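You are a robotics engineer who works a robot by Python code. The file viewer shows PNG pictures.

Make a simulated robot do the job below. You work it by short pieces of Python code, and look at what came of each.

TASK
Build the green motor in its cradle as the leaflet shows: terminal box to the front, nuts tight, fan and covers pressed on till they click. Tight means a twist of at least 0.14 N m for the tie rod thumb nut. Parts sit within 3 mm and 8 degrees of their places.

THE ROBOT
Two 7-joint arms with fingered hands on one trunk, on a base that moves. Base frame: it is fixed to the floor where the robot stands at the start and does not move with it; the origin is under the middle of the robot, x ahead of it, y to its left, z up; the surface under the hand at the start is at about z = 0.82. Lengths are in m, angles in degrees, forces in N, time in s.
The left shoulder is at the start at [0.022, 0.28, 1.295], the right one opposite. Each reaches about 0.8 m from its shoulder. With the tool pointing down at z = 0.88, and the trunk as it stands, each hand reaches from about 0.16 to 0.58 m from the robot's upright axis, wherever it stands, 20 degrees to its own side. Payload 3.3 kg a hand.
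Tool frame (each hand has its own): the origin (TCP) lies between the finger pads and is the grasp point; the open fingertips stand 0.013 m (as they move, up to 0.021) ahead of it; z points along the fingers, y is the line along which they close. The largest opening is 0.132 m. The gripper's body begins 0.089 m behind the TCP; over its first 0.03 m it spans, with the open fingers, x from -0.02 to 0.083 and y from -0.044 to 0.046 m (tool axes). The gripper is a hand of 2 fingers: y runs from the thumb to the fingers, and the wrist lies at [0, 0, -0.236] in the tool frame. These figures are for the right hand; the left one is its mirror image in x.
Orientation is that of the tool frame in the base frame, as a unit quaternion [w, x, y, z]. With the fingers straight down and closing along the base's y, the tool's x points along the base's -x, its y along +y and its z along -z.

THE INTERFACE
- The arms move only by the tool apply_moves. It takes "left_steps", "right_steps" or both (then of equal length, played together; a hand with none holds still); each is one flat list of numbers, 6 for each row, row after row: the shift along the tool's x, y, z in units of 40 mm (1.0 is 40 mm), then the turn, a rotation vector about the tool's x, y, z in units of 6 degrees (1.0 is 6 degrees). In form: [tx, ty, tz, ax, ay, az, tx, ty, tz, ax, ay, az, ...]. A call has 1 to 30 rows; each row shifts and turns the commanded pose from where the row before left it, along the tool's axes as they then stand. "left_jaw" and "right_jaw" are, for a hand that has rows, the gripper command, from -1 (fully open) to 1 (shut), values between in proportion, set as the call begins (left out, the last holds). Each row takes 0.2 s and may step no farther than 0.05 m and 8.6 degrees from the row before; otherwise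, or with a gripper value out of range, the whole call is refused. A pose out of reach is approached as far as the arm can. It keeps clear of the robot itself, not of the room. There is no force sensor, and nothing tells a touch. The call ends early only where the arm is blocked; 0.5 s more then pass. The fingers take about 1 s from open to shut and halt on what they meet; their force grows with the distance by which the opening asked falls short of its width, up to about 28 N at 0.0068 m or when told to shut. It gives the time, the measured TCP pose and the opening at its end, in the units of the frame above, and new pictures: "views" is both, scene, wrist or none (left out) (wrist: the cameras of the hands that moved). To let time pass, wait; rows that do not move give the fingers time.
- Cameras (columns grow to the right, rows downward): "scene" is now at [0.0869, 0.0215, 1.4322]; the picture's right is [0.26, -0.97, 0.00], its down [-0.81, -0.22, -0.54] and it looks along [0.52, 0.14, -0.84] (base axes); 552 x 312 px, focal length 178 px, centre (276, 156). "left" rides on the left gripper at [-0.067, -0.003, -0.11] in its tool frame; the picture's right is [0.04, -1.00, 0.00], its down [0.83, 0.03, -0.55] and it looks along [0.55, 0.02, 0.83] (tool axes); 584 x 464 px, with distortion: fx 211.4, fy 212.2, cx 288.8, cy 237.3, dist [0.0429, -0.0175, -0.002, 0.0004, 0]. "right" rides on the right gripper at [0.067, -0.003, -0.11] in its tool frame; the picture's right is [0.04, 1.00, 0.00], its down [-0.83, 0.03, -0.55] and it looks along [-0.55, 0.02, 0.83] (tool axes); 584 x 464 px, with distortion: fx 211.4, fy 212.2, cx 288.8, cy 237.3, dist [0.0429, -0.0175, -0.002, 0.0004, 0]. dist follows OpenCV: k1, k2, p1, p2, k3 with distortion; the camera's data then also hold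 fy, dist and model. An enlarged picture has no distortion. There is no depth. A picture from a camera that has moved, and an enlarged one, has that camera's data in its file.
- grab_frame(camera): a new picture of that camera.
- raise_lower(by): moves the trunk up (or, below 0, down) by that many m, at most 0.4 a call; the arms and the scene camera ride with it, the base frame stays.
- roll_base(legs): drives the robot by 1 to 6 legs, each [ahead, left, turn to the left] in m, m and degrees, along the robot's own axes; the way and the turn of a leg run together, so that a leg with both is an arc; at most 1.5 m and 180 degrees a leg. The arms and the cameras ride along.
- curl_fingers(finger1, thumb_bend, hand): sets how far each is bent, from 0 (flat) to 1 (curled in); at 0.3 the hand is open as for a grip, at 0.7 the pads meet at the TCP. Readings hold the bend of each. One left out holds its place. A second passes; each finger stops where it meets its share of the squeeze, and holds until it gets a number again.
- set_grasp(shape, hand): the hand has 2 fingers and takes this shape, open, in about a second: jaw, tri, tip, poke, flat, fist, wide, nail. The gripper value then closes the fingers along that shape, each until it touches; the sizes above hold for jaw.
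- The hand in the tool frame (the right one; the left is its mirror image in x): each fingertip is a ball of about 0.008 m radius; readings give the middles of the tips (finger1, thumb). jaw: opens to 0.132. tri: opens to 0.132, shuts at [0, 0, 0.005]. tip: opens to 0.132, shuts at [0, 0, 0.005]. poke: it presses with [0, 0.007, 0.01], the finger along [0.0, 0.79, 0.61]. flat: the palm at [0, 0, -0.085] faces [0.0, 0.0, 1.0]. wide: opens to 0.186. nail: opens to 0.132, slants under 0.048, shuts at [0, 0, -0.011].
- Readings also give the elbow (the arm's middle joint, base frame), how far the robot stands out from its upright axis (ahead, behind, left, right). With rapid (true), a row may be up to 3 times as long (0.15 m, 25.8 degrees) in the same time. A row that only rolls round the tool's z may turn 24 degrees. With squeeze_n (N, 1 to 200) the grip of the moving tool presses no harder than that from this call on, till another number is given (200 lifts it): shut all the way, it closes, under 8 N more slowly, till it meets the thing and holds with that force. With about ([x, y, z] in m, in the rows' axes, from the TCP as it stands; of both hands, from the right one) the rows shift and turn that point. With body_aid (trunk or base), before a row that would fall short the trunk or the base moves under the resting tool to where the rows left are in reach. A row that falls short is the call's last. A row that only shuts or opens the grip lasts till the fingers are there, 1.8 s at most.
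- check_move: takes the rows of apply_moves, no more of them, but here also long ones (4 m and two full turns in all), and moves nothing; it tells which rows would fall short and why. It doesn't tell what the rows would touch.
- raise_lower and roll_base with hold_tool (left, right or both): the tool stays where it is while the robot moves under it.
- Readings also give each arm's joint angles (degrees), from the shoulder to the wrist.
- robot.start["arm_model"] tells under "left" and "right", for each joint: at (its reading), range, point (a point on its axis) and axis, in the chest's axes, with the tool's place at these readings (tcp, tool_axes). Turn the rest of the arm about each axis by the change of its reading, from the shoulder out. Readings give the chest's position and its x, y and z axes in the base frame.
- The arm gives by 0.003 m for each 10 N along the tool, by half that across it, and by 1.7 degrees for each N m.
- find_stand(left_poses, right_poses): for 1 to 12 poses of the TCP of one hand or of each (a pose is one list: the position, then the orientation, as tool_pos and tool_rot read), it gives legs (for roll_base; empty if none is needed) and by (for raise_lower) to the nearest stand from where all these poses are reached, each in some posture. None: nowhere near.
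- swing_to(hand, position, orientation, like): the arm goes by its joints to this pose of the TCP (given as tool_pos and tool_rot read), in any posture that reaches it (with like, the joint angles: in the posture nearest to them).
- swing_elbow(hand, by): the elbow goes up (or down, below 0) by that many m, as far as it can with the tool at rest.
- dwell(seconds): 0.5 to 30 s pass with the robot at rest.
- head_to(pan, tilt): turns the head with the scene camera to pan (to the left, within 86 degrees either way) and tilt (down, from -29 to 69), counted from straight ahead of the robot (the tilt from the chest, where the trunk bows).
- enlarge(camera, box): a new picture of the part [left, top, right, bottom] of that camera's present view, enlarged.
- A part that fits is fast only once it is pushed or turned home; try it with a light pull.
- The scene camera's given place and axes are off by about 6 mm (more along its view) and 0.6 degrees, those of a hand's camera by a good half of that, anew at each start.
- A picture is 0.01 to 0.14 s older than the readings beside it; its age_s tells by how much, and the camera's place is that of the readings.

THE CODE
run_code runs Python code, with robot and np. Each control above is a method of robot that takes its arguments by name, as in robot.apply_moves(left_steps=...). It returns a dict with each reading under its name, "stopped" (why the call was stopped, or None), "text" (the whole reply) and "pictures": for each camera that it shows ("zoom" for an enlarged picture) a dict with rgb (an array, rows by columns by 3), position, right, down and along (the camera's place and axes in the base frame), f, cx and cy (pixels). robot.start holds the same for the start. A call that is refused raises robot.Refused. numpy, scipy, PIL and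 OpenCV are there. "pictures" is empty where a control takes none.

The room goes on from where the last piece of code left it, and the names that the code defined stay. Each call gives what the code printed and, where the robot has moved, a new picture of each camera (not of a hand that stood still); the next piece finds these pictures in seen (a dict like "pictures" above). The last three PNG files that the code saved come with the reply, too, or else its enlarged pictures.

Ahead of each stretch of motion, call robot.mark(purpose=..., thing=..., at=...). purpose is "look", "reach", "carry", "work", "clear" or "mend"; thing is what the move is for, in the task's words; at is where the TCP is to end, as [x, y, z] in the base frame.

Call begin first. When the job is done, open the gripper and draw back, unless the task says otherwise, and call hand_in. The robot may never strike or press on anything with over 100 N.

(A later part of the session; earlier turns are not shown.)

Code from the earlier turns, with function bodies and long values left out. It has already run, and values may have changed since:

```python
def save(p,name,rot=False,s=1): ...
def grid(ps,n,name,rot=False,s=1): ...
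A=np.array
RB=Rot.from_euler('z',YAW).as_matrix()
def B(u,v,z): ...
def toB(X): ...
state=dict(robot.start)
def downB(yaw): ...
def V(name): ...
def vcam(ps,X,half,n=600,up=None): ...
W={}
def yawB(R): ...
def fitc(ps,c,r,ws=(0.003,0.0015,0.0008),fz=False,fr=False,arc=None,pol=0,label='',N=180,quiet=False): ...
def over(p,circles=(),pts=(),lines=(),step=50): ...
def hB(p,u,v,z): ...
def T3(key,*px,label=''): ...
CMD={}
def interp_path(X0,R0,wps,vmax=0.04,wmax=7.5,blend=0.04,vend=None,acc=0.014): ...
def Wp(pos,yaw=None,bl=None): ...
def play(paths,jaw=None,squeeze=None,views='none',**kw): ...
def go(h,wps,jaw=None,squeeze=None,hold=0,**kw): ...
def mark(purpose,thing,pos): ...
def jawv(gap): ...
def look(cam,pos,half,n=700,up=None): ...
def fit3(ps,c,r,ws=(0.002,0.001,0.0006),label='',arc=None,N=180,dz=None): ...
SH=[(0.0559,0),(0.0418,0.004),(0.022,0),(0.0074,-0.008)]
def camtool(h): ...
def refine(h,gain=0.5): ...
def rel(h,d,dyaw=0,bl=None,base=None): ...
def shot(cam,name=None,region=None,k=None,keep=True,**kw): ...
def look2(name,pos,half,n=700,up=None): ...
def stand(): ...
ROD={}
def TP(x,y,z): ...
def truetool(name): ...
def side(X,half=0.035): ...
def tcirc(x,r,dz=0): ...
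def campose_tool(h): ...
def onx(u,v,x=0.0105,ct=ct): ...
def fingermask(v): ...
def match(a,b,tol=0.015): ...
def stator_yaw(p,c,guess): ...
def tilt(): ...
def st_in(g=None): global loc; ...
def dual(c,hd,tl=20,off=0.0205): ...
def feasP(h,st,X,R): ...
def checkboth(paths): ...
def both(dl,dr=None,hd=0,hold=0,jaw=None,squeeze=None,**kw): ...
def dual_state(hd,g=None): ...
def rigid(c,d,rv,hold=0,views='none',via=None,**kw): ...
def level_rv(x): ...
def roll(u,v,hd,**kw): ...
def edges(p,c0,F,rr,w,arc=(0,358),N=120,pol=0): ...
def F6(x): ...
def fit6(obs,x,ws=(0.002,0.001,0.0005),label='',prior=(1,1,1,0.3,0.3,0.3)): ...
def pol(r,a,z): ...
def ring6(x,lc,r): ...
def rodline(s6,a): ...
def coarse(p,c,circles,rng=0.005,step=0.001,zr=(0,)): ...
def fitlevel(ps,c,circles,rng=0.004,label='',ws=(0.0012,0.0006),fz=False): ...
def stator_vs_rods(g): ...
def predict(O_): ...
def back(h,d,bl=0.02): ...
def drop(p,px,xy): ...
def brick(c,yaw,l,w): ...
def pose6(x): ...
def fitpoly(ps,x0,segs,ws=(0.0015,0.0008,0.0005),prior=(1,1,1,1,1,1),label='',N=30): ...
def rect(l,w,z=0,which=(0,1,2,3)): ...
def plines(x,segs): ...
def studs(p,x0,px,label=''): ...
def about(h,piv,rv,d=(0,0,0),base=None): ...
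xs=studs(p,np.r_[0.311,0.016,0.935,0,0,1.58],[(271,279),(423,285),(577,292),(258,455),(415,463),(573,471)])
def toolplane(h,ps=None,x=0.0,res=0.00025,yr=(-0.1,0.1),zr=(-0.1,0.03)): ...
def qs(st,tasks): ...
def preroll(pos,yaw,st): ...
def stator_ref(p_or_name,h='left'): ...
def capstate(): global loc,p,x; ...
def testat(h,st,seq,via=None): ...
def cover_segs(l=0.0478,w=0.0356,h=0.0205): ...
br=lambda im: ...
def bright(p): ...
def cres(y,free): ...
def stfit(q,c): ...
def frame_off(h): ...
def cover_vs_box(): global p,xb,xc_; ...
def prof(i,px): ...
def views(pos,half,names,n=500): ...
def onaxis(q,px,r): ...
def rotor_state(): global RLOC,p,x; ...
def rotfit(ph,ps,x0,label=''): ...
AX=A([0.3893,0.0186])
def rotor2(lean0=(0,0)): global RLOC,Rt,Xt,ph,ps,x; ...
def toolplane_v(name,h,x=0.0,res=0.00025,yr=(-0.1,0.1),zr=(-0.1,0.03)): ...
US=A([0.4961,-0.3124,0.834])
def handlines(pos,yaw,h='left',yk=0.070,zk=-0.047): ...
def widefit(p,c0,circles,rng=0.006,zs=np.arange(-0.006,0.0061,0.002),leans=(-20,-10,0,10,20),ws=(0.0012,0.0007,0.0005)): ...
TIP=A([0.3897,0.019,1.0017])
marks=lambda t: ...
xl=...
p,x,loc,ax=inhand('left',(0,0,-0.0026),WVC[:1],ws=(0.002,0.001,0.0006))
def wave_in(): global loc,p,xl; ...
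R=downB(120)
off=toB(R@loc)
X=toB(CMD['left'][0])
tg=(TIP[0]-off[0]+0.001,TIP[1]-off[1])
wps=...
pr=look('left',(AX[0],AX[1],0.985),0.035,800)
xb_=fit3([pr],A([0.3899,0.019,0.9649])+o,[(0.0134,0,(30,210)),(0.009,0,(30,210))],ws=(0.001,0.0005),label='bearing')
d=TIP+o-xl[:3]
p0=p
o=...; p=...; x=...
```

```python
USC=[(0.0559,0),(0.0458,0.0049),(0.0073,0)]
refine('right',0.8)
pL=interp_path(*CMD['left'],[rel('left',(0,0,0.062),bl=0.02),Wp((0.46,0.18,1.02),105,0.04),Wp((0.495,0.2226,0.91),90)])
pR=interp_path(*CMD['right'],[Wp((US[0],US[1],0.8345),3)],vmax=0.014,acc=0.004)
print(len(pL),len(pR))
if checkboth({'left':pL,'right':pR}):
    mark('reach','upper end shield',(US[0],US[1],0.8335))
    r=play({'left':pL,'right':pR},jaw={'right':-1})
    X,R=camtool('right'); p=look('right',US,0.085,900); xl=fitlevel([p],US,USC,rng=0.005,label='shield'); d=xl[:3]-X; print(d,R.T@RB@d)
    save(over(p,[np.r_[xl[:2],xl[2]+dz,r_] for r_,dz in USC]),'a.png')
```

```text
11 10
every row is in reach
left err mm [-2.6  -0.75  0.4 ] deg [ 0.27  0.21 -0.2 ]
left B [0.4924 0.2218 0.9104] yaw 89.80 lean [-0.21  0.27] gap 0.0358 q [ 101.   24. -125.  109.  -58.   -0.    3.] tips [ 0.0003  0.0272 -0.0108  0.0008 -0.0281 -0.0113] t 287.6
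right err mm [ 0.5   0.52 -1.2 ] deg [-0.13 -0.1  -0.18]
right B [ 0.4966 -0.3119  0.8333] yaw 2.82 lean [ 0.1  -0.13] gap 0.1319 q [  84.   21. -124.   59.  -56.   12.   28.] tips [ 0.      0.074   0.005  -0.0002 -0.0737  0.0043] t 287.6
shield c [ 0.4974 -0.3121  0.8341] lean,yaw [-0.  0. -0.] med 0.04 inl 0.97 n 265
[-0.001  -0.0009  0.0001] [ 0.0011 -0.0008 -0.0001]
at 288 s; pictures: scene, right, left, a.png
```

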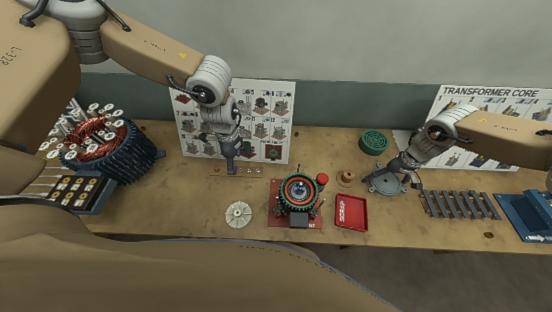

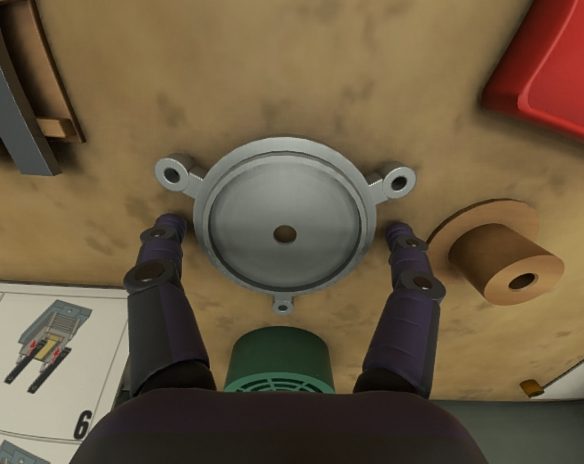

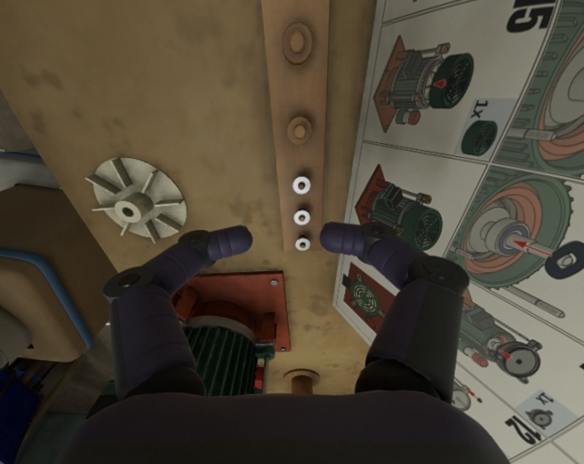

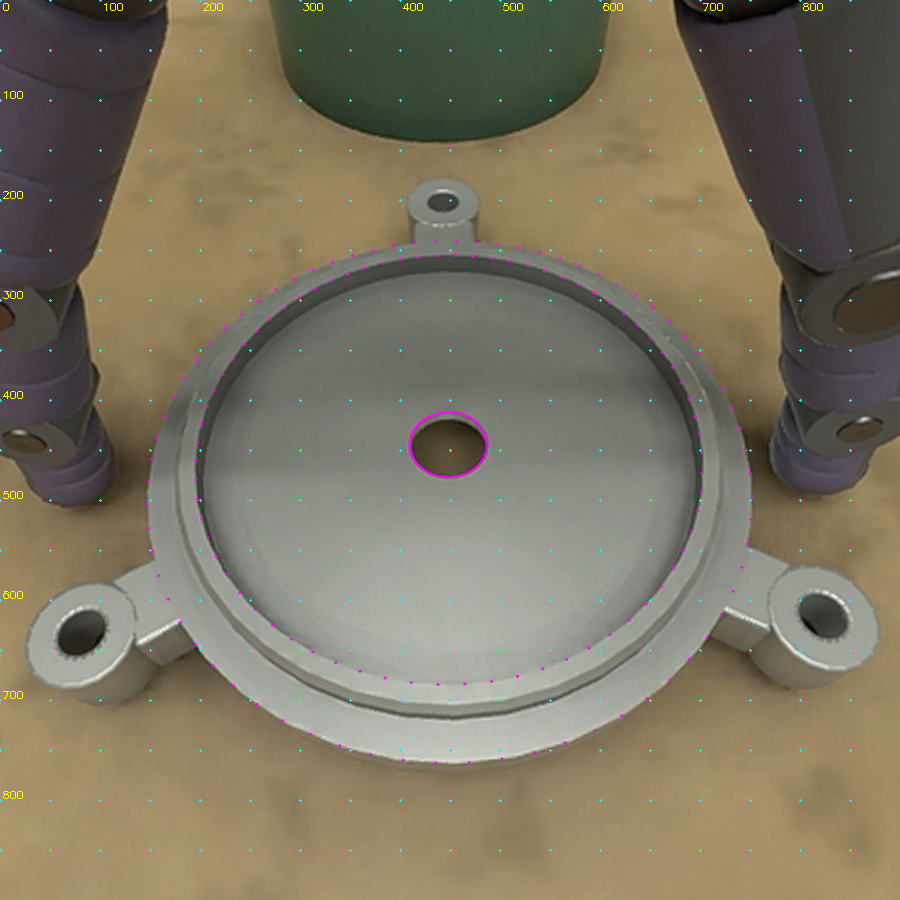

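```python
r=play({'right':[rel('right',(-0.0011,-0.0007,-0.0003))]*6},jaw={'right':1},squeeze=200)
def shield_in(h='right'):
    global p,xs,SLOC,X,R
    X,R=camtool(h); c=X+toB(R@SLOC); p=look(h,c,0.085,900)
    c=coarse(p,c,USC,rng=0.003,step=0.001,zr=(-0.001,0,0.001))
    x3=fit3([p],c,USC,ws=(0.0015,0.0008,0.0005),label='shield')
    xs=fit6([(p,(0,0,dz),r_) for r_,dz in USC]+[(p,pol(0.07,a,0),r_) for a in (0,120,240) for r_ in (0.0086,0.0037)],np.r_[x3,np.radians(yawB(R)+SYAW)],ws=(0.001,0.0006),label='with lugs')
    SLOC=R.T@RB@(xs[:3]-X); print('in tool',SLOC,'yaw rel',np.degrees(xs[5])-yawB(R))
SLOC=A([0,0,0.]); SYAW=0.1
shield_in()
if state['right_finger_gap']<0.111:
    mark('carry','upper end shield',(AX[0],AX[1],0.970))
    r=go('right',[rel('right',(0,0,0.015))],vmax=0.006,acc=0.003,vend=0.006); shield_in()
save(over(p,lines=[tcirc(xs,*c) for c in USC]),'a.png')
```

```text
right err mm [1.98 0.29 1.  ] deg [-0.01 -0.11 -0.29]
right B [ 0.497  -0.3128  0.8352] yaw 2.71 lean [ 0.11 -0.01] gap 0.1057 q [  84.   22. -123.   59.  -56.   12.   28.] tips [-0.0005  0.0602  0.0046  0.0004 -0.0624  0.0045] t 289.3
shield c [ 0.4962 -0.3129  0.8339] lean deg (u,v) [-0.09 -0.07] med 0.04 inl 0.99 n 367
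with lugs c [ 0.4962 -0.3129  0.8338] lean,yaw [ 0.03 -0.11  3.73] med 0.13 inl 0.91 n 917
in tool [-0.0001 -0.0007  0.0002] yaw rel 1.020086861963064
right err mm [ 1.08  0.43 -0.3 ] deg [-0.13 -0.1  -0.29]
right B [ 0.4961 -0.3127  0.8489] yaw 2.71 lean [ 0.1  -0.13] gap 0.1029 q [  86.   23. -122.   63.  -58.   11.   29.] tips [-0.0007  0.06    0.005  -0.0003 -0.0611  0.005 ] t 290.4
shield c [ 0.4953 -0.3122  0.8506] lean deg (u,v) [0.59 0.  ] med 0.03 inl 0.94 n 380
with lugs c [ 0.4954 -0.3122  0.8504] lean,yaw [ 0.61 -0.01  4.11] med 0.11 inl 0.88 n 886
in tool [-0.0004 -0.0004  0.0004] yaw rel 1.3576622408121204
at 290 s; pictures: scene, right, a.png
```

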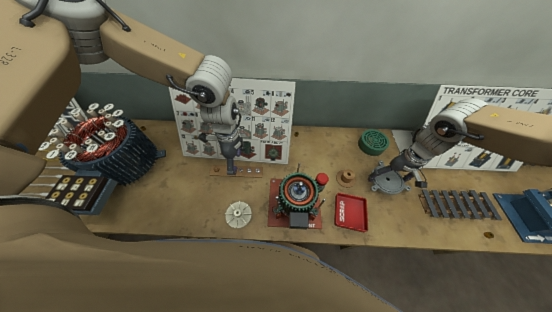

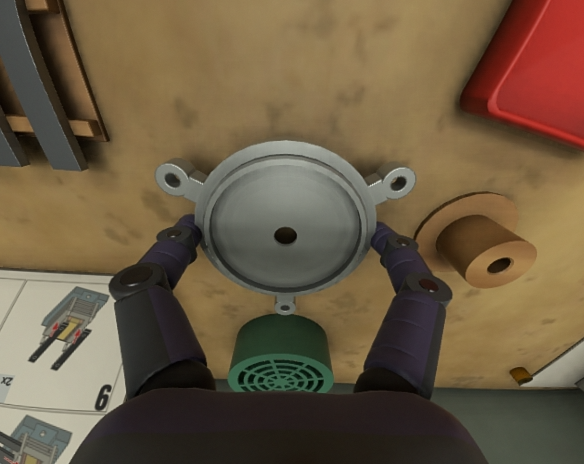

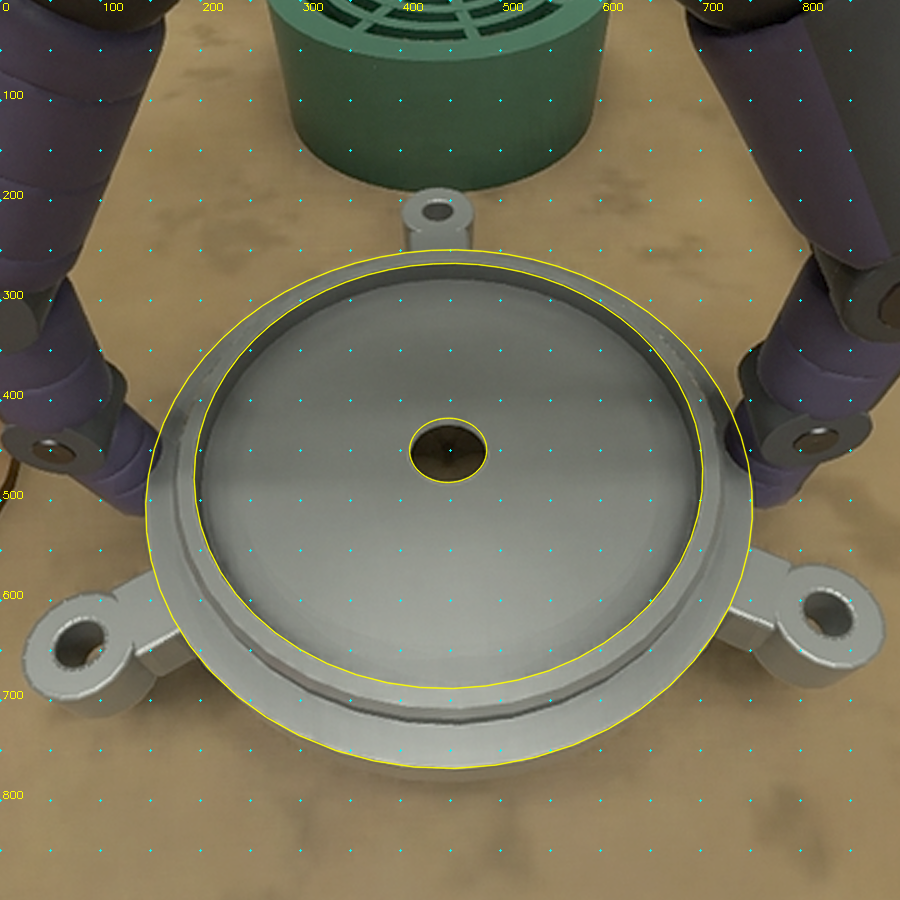

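```python
SYAW=1.36; X=toB(CMD['right'][0])
wps=[Wp((X[0]-0.01,X[1]+0.01,0.97),2,0.06),Wp((0.43,-0.12,1.045),0,0.05),Wp((AX[0],AX[1]+0.0005,1.045),-0.9,0.015),Wp((AX[0],AX[1]+0.0005,1.026),-0.9)]
r=go('right',wps,vmax=0.035,acc=0.01,vend=0.006)
shot('right','u0_right'); shot('scene','u0_scene'); shield_in()
Xt,Rt=truetool('u0_right'); o=X-Xt; print('frame',o)
print(ROD)
W['rod']=[look2('u0_right',np.r_[AX,0]+pol(0.07,a,0.995),0.03,500) for a in (120.3,240.3)]+[look2('u0_scene',np.r_[AX,0]+pol(0.07,a,0.995),0.03,500) for a in (120.3,240.3)]
grid([over(q,[np.r_[np.r_[AX,0]+pol(0.07,a,0.987),0.002] for a in (0.3,120.3,240.3)]) for q in W['rod']],4,'a.png',s=0.9)
```

```text
right err mm [3.3  2.68 0.  ] deg [-0.28  0.5   0.14]
right B [0.3926 0.0218 1.026 ] yaw -0.76 lean [-0.5  -0.28] gap 0.1029 q [ 111.  -11. -104.   97.  -70.   18.   98.] tips [-0.0007  0.06    0.005  -0.0003 -0.0611  0.005 ] t 294.3
locate u0_right feat 1361 pts 459 nz(B mm) [-0.1   0.23  0.74] [-0.05 -0.03 -0.12] sd [0.09 0.07 0.07 0.01 0.02 0.  ]
locate u0_scene feat 2654 pts 965 nz(B mm) [ 0.1  -0.22 -0.25] [-0.01 -0.01  0.01] sd [0.13 0.11 0.09 0.01 0.01 0.  ]
shield c [0.3931 0.0215 1.0243] lean deg (u,v) [ 1.18 -0.02] med 0.05 inl 1.00 n 397
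with lugs c [0.3931 0.0216 1.0242] lean,yaw [0.9  0.11 1.19] med 0.12 inl 0.88 n 898
in tool [-0.0006 -0.0002  0.0004] yaw rel 1.9504084548611431
frame [ 0.0001  0.     -0.0008]
{'L': array([0.3531, 0.0804, 0.9852]), 'R': array([ 0.3538, -0.0403,  0.9872]), 'B': array([0.4571, 0.0206, 0.9862])}
at 294 s; pictures: scene, right, a.png
```

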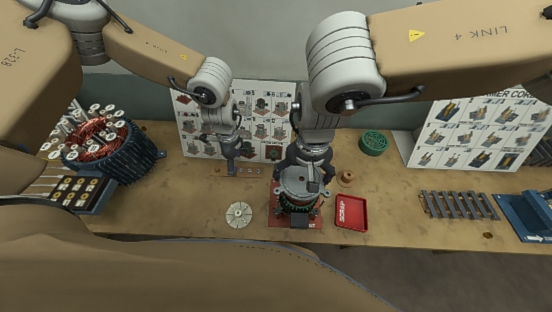

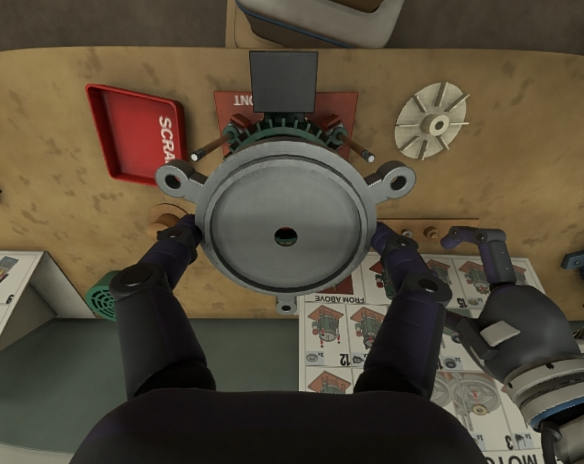

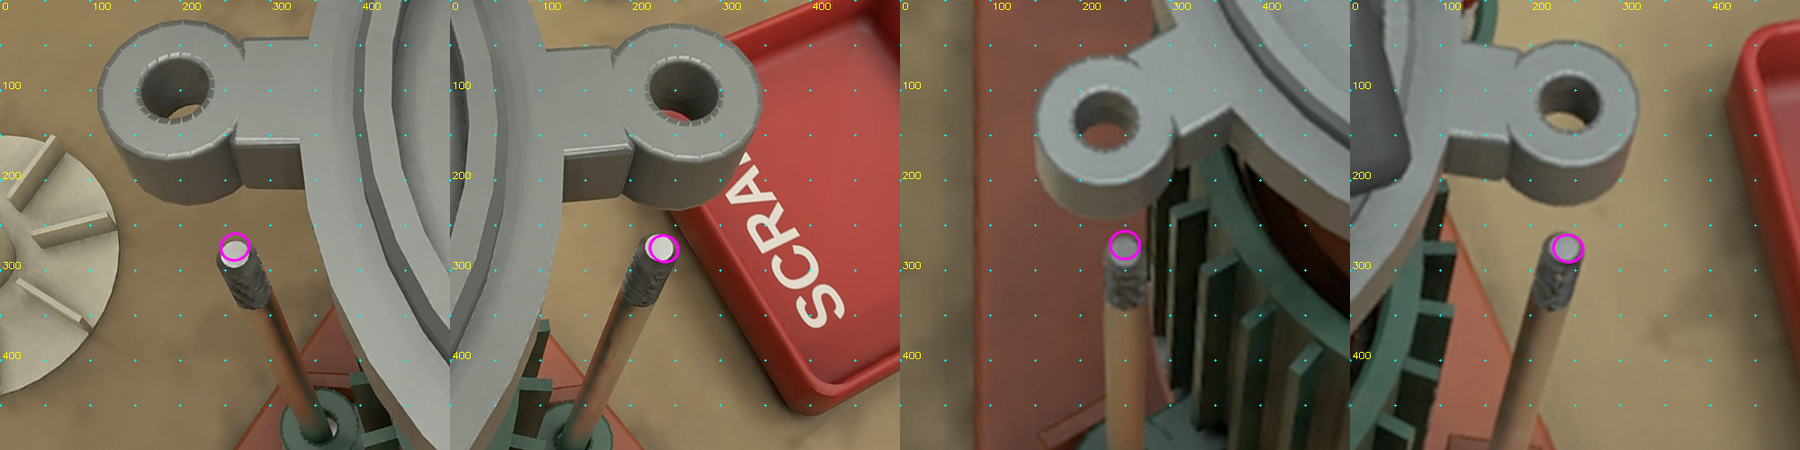

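```python
rl=T3('rod',(260,281),None,(1249,276),None,label='L'); rr=T3('rod',None,(732,273),None,(1741,273),label='R')
rl2=hB(W['rod'][0],260,281,0.9866); rr2=hB(W['rod'][1],232,273,0.9866); print(rl2,rr2)
ry=np.degrees(np.arctan2((rl2-rr2)[1],(rl2-rr2)[0]))-90; rc=(rl2+rr2)/2+pol(0.035,ry,0); print('rod yaw',ry,'centre',rc,np.linalg.norm(rl2-rr2))
RC=(rc[:2]+TIP[:2]*0.5)/1.5; RYAW=ry
def shield_corr(dz,gain=1):
    c=xs[:3]-o; lean=np.degrees(xs[3:5]); dy=RYAW-np.degrees(xs[5]); bot=c-0.010*np.r_[xs[3:5],0]
    print('  offset',np.round((bot[:2]-RC)*1e3,2),'lean',np.round(lean,2),'dyaw %.2f'%dy,'top z %.4f'%c[2])
    return about('right',SLOC+[0,0,0.010],(lean[1]*gain,-lean[0]*gain,dy*gain),(*((RC-bot[:2])*gain),dz))
w=shield_corr(-0.008); dz=1.0-(xs[2]-o[2])
r=go('right',[w+(0.003,),rel('right',(0,0,dz+0.008),base=w)],vmax=0.008,acc=0.005,vend=0.004)
SYAW=1.95; shield_in()
def rods_in_pic():
    global o,rods
    out=[]
    for a,ref in ((120.3,rl2),(240.3,rr2)):
        q=look('right',ref,0.02,500); out.append(q)
    return out
qs_=rods_in_pic(); grid([over(q,[np.r_[rl2,0.002],np.r_[rr2,0.002]],lines=[tcirc(np.r_[xs[:3]+F6(xs)@pol(0.07,a,0),xs[3:5]],r_,dz_) for a in (120,240) for r_,dz_ in ((0.0037,0),(0.0086,-0.01))]) for q in qs_]+[over(look('scene',(0.37,0.02,0.97),0.1,500))],3,'a.png')
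```

```text
L [0.3536 0.0791 0.9861] [0.23 0.23]
R [ 0.356  -0.0429  0.9846] [0.03 0.03]
[0.3533 0.0788 0.9866] [ 0.3555 -0.042   0.9866]
rod yaw 1.062171902944911 centre [0.3894 0.019  0.9866] 0.12084767327645737
  offset [3.42 2.5 ] lean [0.9  0.11] dyaw -0.13 top z 1.0250
right err mm [ 2.47  0.27 -0.82] deg [-0.22  0.1  -0.21]
right B [0.3882 0.0169 1.0002] yaw -1.23 lean [ 0.79 -0.11] gap 0.1029 q [ 109.  -11. -106.  100.  -68.   14.  100.] tips [-0.0007  0.06    0.005  -0.0003 -0.0611  0.005 ] t 296.4
shield c [0.3895 0.0184 1.0007] lean deg (u,v) [ 0.01 -0.07] med 0.03 inl 0.99 n 460
with lugs c [0.3895 0.0184 1.0005] lean,yaw [-0.17 -0.05  0.92] med 0.12 inl 0.84 n 954
in tool [-0.0006 -0.0002  0.0004] yaw rel 2.0255503042264036
at 296 s; pictures: scene, right, a.png
```

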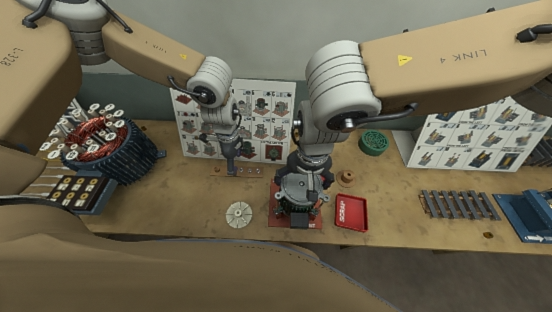

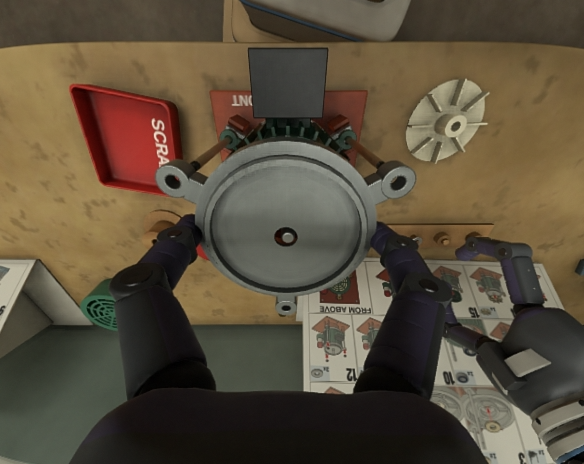

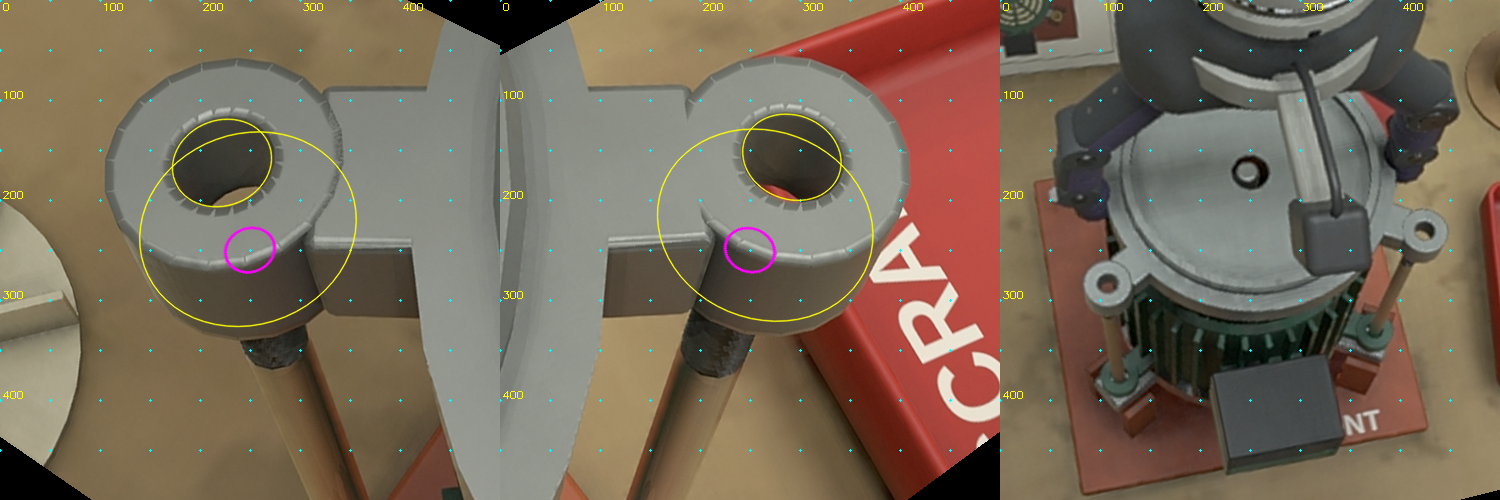

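```python
shot('right','u1_right'); Xt,Rt=truetool('u1_right'); o=X-Xt; print('frame',o)
q=look('right',(AX[0],AX[1],1.001),0.015,500); xt=fitc([q],TIP+o,0.0036,fz=True,ws=(0.001,0.0005),label='tip'); print('tip - hole',xt[:3]-xs[:3])
w=shield_corr(-0.001)
if np.hypot(*(xs[:2]-o[:2]-RC))<0.0025:
    r=go('right',[w+(0.001,),rel('right',(0,0,-0.015),base=w)],vmax=0.004,acc=0.002,vend=0.003)
    SYAW=2.0; shield_in(); print(tilt())
    qs_=rods_in_pic(); grid([over(q) for q in qs_]+[over(look('scene',(0.37,0.02,0.97),0.1,500))],3,'a.png')
```

```text
locate u1_right feat 1269 pts 426 nz(B mm) [ 0.23 -0.61  0.29] [ 0.02 -0.04 -0.12] sd [0.09 0.07 0.07 0.01 0.02 0.01]
frame [-0.0003  0.0007 -0.0003]
tip c [0.3895 0.0196 1.0014] dia 0.0072 med 0.02 inl 0.98 n 180
tip - hole [0.     0.0012 0.0008]
  offset [ 0.36 -1.38] lean [-0.17 -0.05] dyaw 0.14 top z 1.0009
right err mm [ 3.45  3.26 -0.22] deg [-0.17 -0.06 -0.35]
right B [0.3888 0.0212 0.9848] yaw -1.23 lean [ 0.79 -0.11] gap 0.1029 q [ 107.  -12. -108.   98.  -67.   12.  100.] tips [-0.0007  0.06    0.005  -0.0003 -0.0611  0.005 ] t 297.7
shield c [0.3896 0.0209 0.9851] lean deg (u,v) [0.04 0.04] med 0.04 inl 0.94 n 357
with lugs c [0.3896 0.0209 0.9848] lean,yaw [-0.24  0.22  0.86] med 0.12 inl 0.83 n 866
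in tool [-0.0006 -0.0002  0.0005] yaw rel 1.9582561919230939
[ 0.0114 -0.0012]
at 298 s; pictures: scene, right, a.png
```

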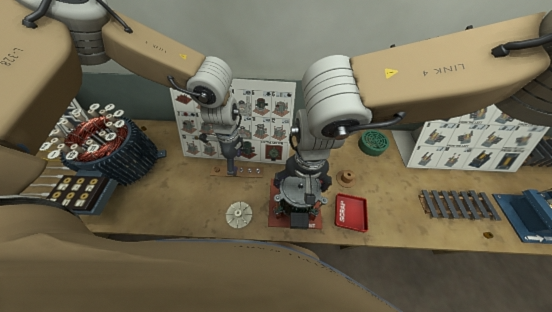

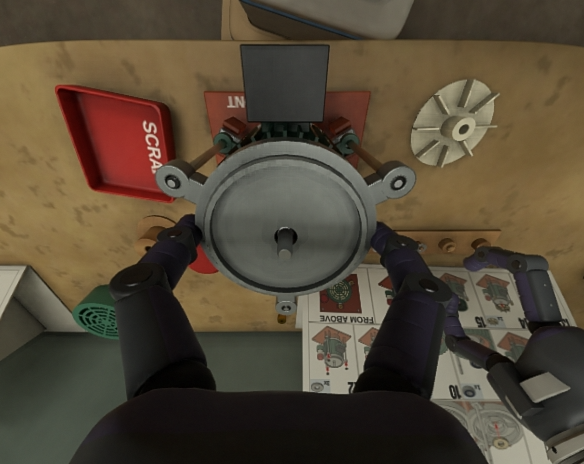

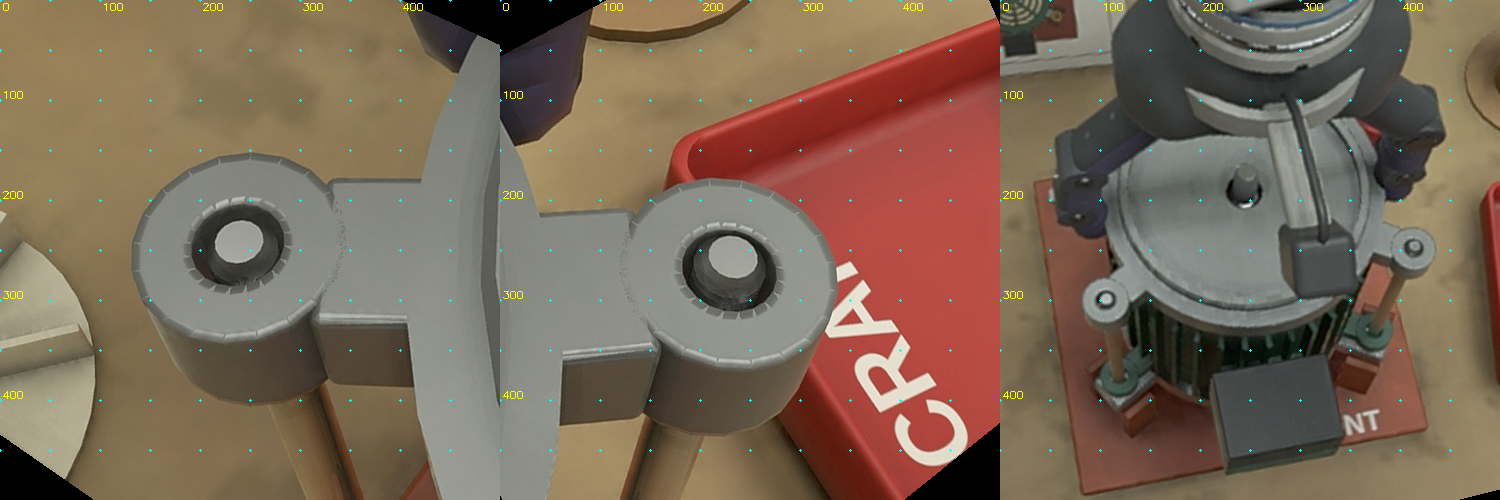

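```python
q=look('right',(AX[0],AX[1],1.001),0.015,500); xt=fitc([q],TIP+[0,0.001,0],0.0036,fr=True,ws=(0.001,0.0005),label='tip'); d=xt[:3]-xs[:3]; print('tip - hole',d)
dd=np.clip(d[:2],-0.001,0.001)*0.7
r=go('right',[rel('right',(dd[0],dd[1],-0.003),bl=0.001),rel('right',(dd[0],dd[1],-0.0165))],vmax=0.004,acc=0.002,vend=0.002,hold=1)
shield_in(); print(tilt())
q=look('right',(AX[0],AX[1],1.001),0.015,500); xt=fitc([q],TIP+[0,0.001,0],0.0036,fr=True,ws=(0.001,0.0005),label='tip'); print('tip - hole',xt[:3]-xs[:3])
qs_=rods_in_pic(); grid([over(q) for q in qs_]+[over(look('scene',(0.37,0.02,0.97),0.1,500))],3,'a.png')
```

```text
tip c [0.3908 0.0204 1.0013] dia 0.0072 med 0.02 inl 0.99 n 168
tip - hole [ 0.0012 -0.0004  0.0164]
right err mm [3.52 1.81 2.48] deg [-0.05 -0.08 -2.65]
right B [0.3896 0.0195 0.971 ] yaw -3.54 lean [ 0.81 -0.02] gap 0.097 q [ 104.  -12. -109.   98.  -66.   10.  101.] tips [ 0.0002  0.0591  0.0051  0.0006 -0.0597  0.0037] t 299.3
shield c [0.3902 0.0182 0.9698] lean deg (u,v) [1.22 1.12] med 0.12 inl 0.72 n 264
with lugs c [0.3901 0.0181 0.9701] lean,yaw [ 1.57  1.38 -1.79] med 0.27 inl 0.54 n 556
in tool [-0.0008 -0.0001 -0.0005] yaw rel 1.759007677334991
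[ 0.0107 -0.0011]
tip c [0.3905 0.0184 0.9999] dia 0.0072 med 0.02 inl 0.88 n 91
tip - hole [0.0004 0.0003 0.0298]
at 299 s; pictures: scene, right, a.png
```

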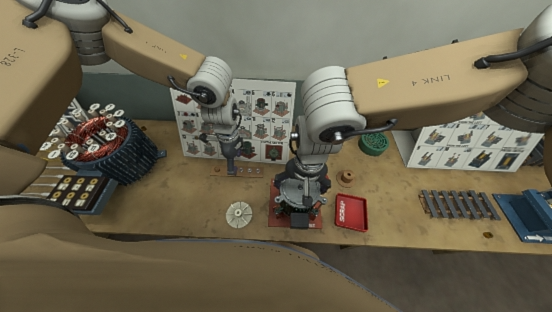

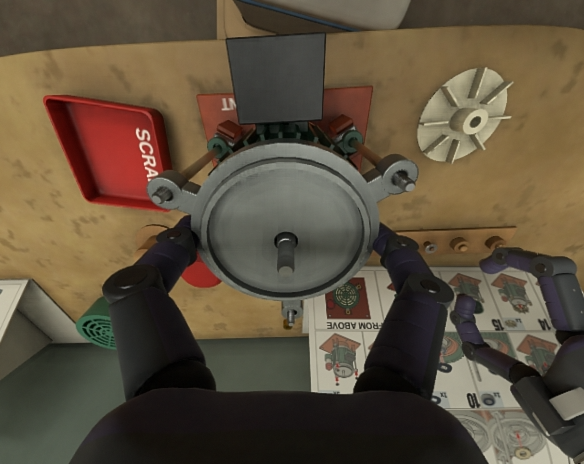

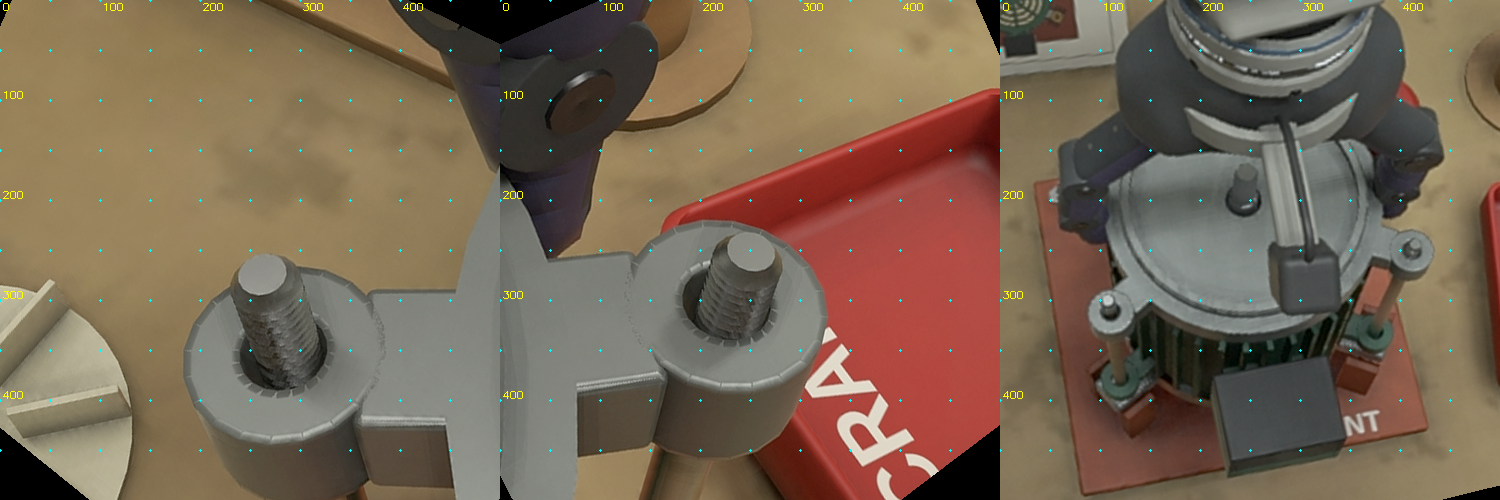

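```python
shot('right','u2_right'); shot('scene','u2_scene'); X,R=truetool('u2_right'); print(X)
p=look2('u2_right',np.r_[AX,0.975],0.09,900); psn=look2('u2_scene',np.r_[AX,0.975],0.09,900)
x3=widefit(p,np.r_[AX,0.976],USC,rng=0.003,zs=np.arange(-0.005,0.0051,0.001),leans=(-3,0,3))
obs=lambda q:[(q,(0,0,dz),r_) for r_,dz in USC]+[(q,pol(0.07,a,0),r_) for a in (0,120,240) for r_ in (0.0088,)]
xs=fit6(obs(p),np.r_[x3,np.radians(1)],ws=(0.001,0.0006),label='with lugs')
print('in tool',R.T@RB@(xs[:3]-X), state['right_fingertips'])
L=[tcirc(xs,*c) for c in USC]+[tcirc(np.r_[xs[:3]+F6(xs)@pol(0.07,a,0),xs[3:5]],0.0088) for a in (0,120,240)]
grid([over(p,lines=L),over(psn,lines=L)],2,'a.png')
```

```text
locate u2_right feat 953 pts 325 nz(B mm) [-0.15  0.68  1.41] [0.09 0.03 0.  ] sd [0.1  0.08 0.08 0.01 0.02 0.01]
locate u2_scene feat 3047 pts 1067 nz(B mm) [ 1.06 -0.08  0.56] [-0.04  0.08  0.01] sd [0.02 0.02 0.03 0.   0.   0.  ]
[0.3891 0.0192 0.971 ]
 c [0.3894 0.0191 0.9759] lean deg (u,v) [0.29 1.1 ] med 0.06 inl 1.00 n 391
with lugs c [0.3894 0.0191 0.9759] lean,yaw [0.4  1.05 2.27] med 0.08 inl 0.84 n 564
in tool [-0.0004 -0.0001 -0.0049] [[0.0002, 0.0591, 0.0051], [0.0006, -0.0597, 0.0037]]
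at 299 s; pictures: a.png
```

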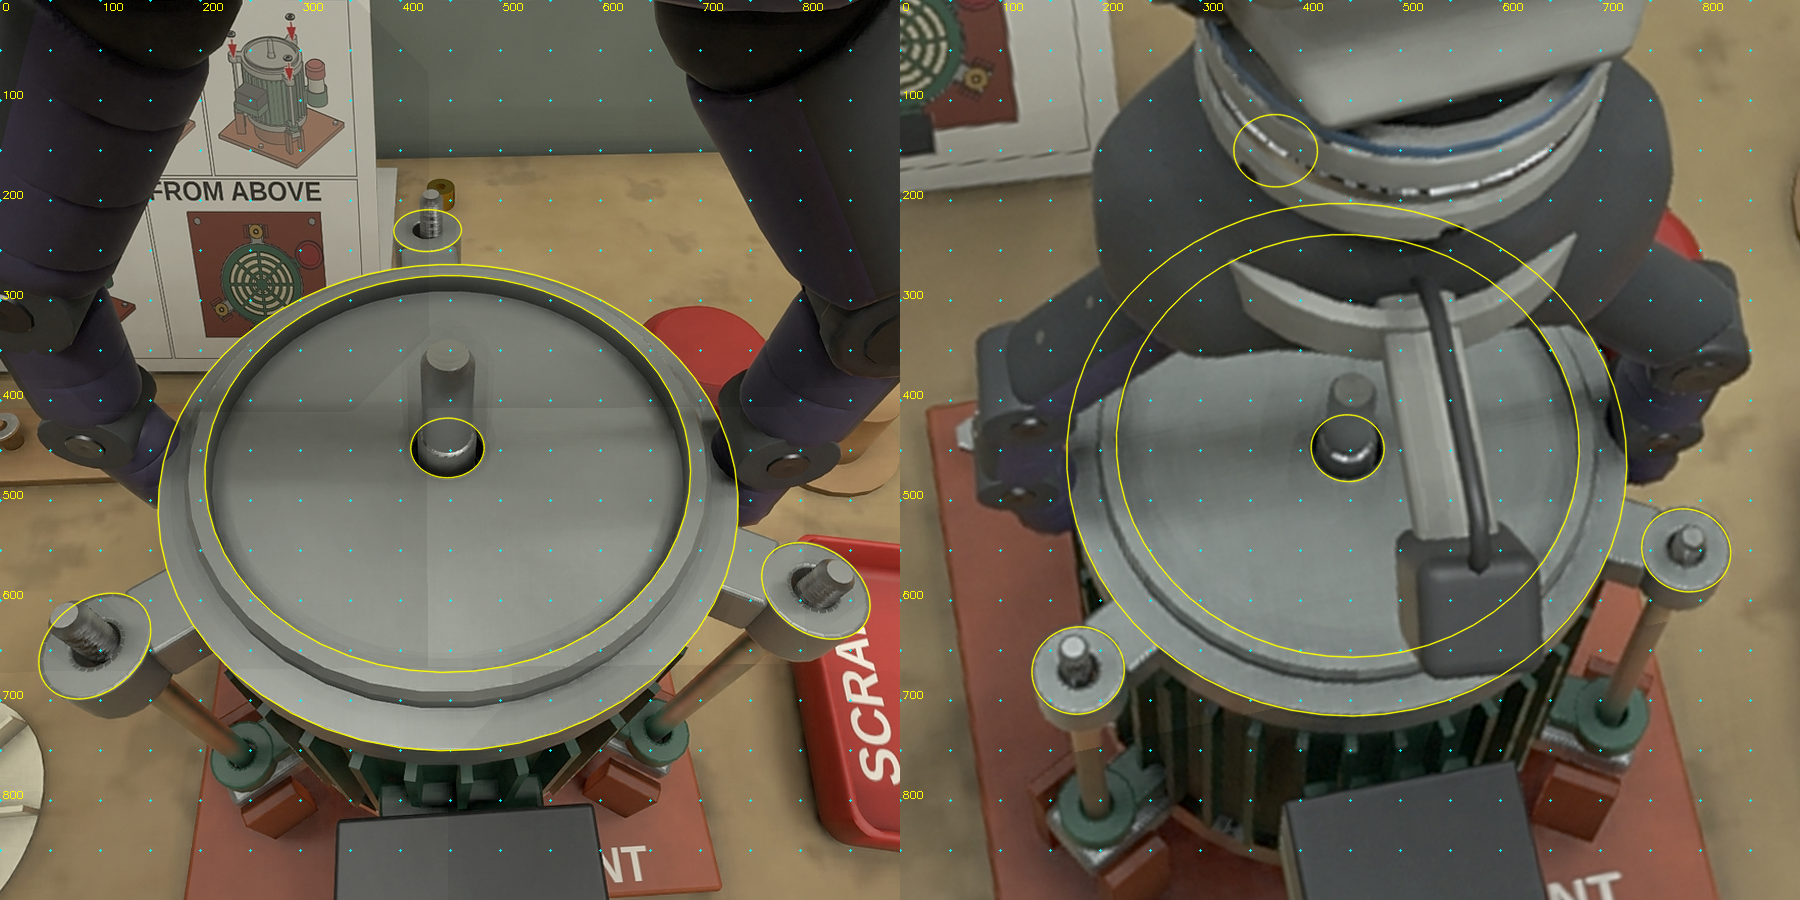

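```python
mark('mend','upper end shield',(AX[0],AX[1],0.972))
r=play({'right':[rel('right',(0,0,0.002))]*3},jaw={'right':jawv(0.124)})
def shield_now(name,z0=0.974):
    global xs,p,psn,X,R
    shot('right',name); X,R=truetool(name); print('TCP',X)
    p=look2(name,np.r_[AX,0.975],0.09,900); psn=look('scene',np.r_[AX,0.975],0.09,900)
    x3=widefit(p,np.r_[AX,z0],USC,rng=0.002,zs=np.arange(-0.005,0.0051,0.001),leans=(-2,0,2))
    xs=fit6(obs(p),np.r_[x3,np.radians(1)],ws=(0.0015,0.001,0.0006),label='with lugs')
    L=[tcirc(xs,*c) for c in USC]+[tcirc(np.r_[xs[:3]+F6(xs)@pol(0.07,a,0),xs[3:5]],0.0088) for a in (0,120,240)]
    grid([over(p,lines=L),over(psn)],2,'a.png')
shield_now('u3_right')
```

```text
right err mm [ 4.13  0.2  -1.52] deg [-0.06 -0.08 -0.35]
right B [0.3902 0.0179 0.969 ] yaw -1.23 lean [0.81 0.  ] gap 0.124 q [ 105.  -13. -110.   98.  -66.   10.   99.] tips [ 0.0001  0.0704  0.0054 -0.0004 -0.0725  0.0047] t 300.4
locate u3_right feat 1160 pts 372 nz(B mm) [0.07 0.09 0.41] [ 0.05 -0.04  0.02] sd [0.08 0.08 0.07 0.01 0.02 0.01]
TCP [0.3896 0.0186 0.9701]
 c [0.3893 0.0189 0.9718] lean deg (u,v) [-0.11  0.06] med 0.06 inl 1.00 n 373
with lugs c [0.3893 0.0189 0.9719] lean,yaw [0.1  0.01 2.34] med 0.08 inl 0.92 n 537
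at 300 s; pictures: scene, right, a.png
```

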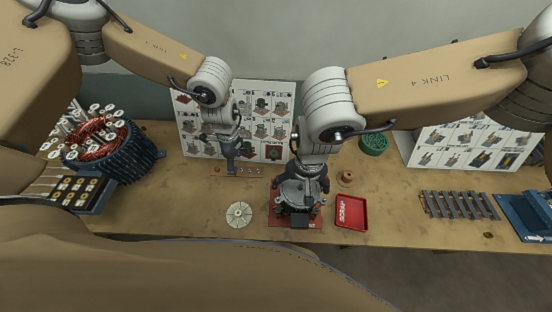

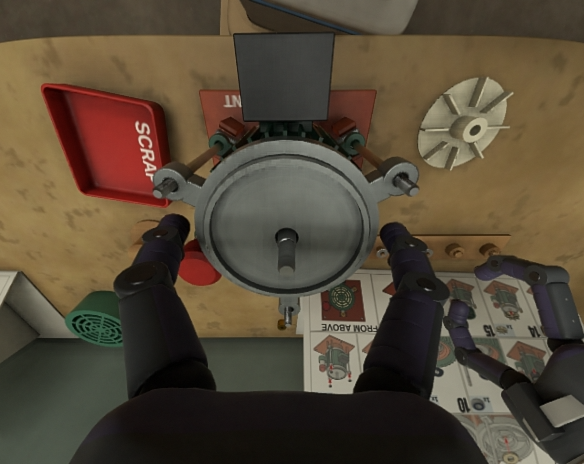

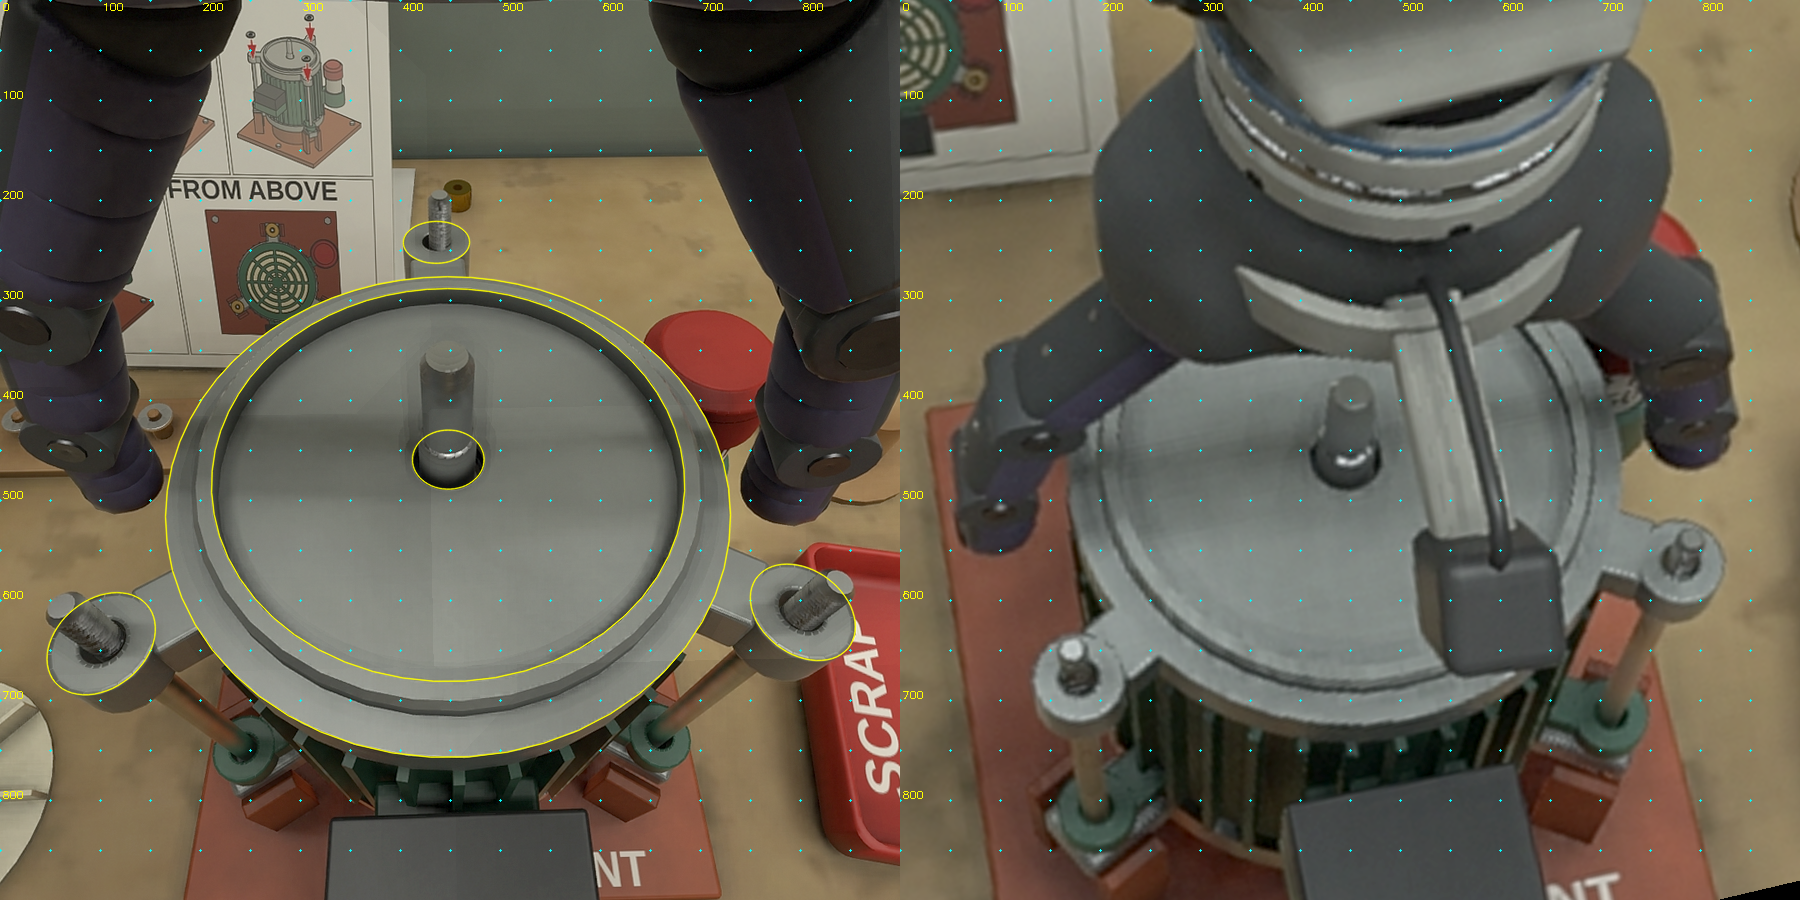

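```python
print(SH)
ps=[vcam(V(k),B(0.335,-0.595,0.826),0.02,500) for k in ('g0_right','g1_right','start_right','e2_right')]
W['n1']=ps
RODS={'L':np.r_[RC+pol(0.07,121.06,0)[:2],0.9866],'B':np.r_[RC+pol(0.07,1.06,0)[:2],0.9866],'R':np.r_[RC+pol(0.07,241.06,0)[:2],0.9866]}; print(RODS)
tasks=[('left','rodR',(*RODS['R'][:2],0.975),105),('left','rodRup',(*RODS['R'][:2],1.02),105),('left','rodB',(*RODS['B'][:2],0.975),135),('left','rodL',(*RODS['L'][:2],0.975),105),('left','w',(0.506,0.2226,0.833),105),('right','nut1',(0.335,-0.595,0.832),180),('right','rodR',(*RODS['R'][:2],0.99),260),('right','rodR',(*RODS['R'][:2],0.99),-60),('right','rodB',(*RODS['B'][:2],0.99),0)]
for st in [(0.108,0.03,-12,0),(0.09,0.02,-12,0),(0.07,0.0,-8,0)]: qs(st,tasks)
pl=look('left',(0.375,0.07,0.95),0.05,500)
grid([over(q) for q in ps]+[over(bright(pl))],3,'a.png')
```

```text
[(0.0559, 0), (0.0418, 0.004), (0.022, 0), (0.0074, -0.008)]
{'L': array([0.3534, 0.079 , 0.9866]), 'B': array([0.4595, 0.0203, 0.9866]), 'R': array([ 0.3556, -0.0422,  0.9866])}
(0.108, 0.03, -12, 0)
    left   rodR      e   0 [ 117.  -21. -118.  101.  -49.   16.   59.]
    left   rodRup    e   0 [ 130.  -21. -119.  105.  -40.   24.   64.]
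    left   rodB      e   0 [ 118.   -8. -131.  100.  -42.   19.   73.]
    left   rodL      e   0 [ 122.   -6. -126.  130.  -42.    2.   64.]
    left   w         e   0 [  97.   24. -144.  100.  -38.   -3.    9.]
    right  nut1      e   0 [ 69.  61. -96.  58. -62.   4. 167.]
    right  rodR      e   0 [ 117.  -13. -115.  110.  -53.   13. -150.]
    right  rodR      e   0 [ 109.  -10. -107.  109.  -65.   10.  167.]
    right  rodB      e  13 [ 96. -21. -97.  64. -82.   7.  74.]
(0.09, 0.02, -12, 0)
    left   rodR      e   0 [ 122.  -21. -125.  103.  -40.   18.   60.]
    left   rodRup    e   0 [ 129.  -18. -121.  105.  -39.   24.   62.]
    left   rodB      e   0 [ 118.   -6. -133.   98.  -42.   20.   70.]
    left   rodL      e   0 [ 122.   -3. -128.  129.  -41.    3.   59.]
    left   w         e   0 [  96.   25. -144.   96.  -38.   -1.    6.]
    right  nut1      e   0 [ 70.  58. -96.  56. -63.   4. 168.]
    right  rodR      e   0 [ 117.  -15. -117.  105.  -52.   16. -153.]
    right  rodR      e   0 [ 109.  -12. -108.  103.  -65.   12.  163.]
    right  rodB      e  24 [ 94. -21. -95.  60. -82.   5.  70.]
(0.07, 0.0, -8, 0)
    left   rodR      e   0 [ 122.  -21. -128.  101.  -37.   20.   54.]
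    left   rodRup    e   0 [ 130.  -18. -124.  103.  -37.   26.   55.]
    left   rodB      e   0 [ 118.   -8. -136.   92.  -39.   24.   64.]
    left   rodL      e   0 [ 123.   -1. -132.  125.  -39.    5.   50.]
    left   w         e   0 [  95.   21. -144.   86.  -37.    7.   -0.]
    right  nut1      e   0 [ 58.  62. -76.  61. -69.  -6. 168.]
    right  rodR      e   0 [ 127.  -21. -129.  103.  -33.   23. -145.]
    right  rodR      e   0 [ 108.  -12. -109.   98.  -66.   13.  163.]
    right  rodB      e  27 [ 94. -21. -95.  55. -82.   5.  69.]
at 300 s; pictures: a.png
```

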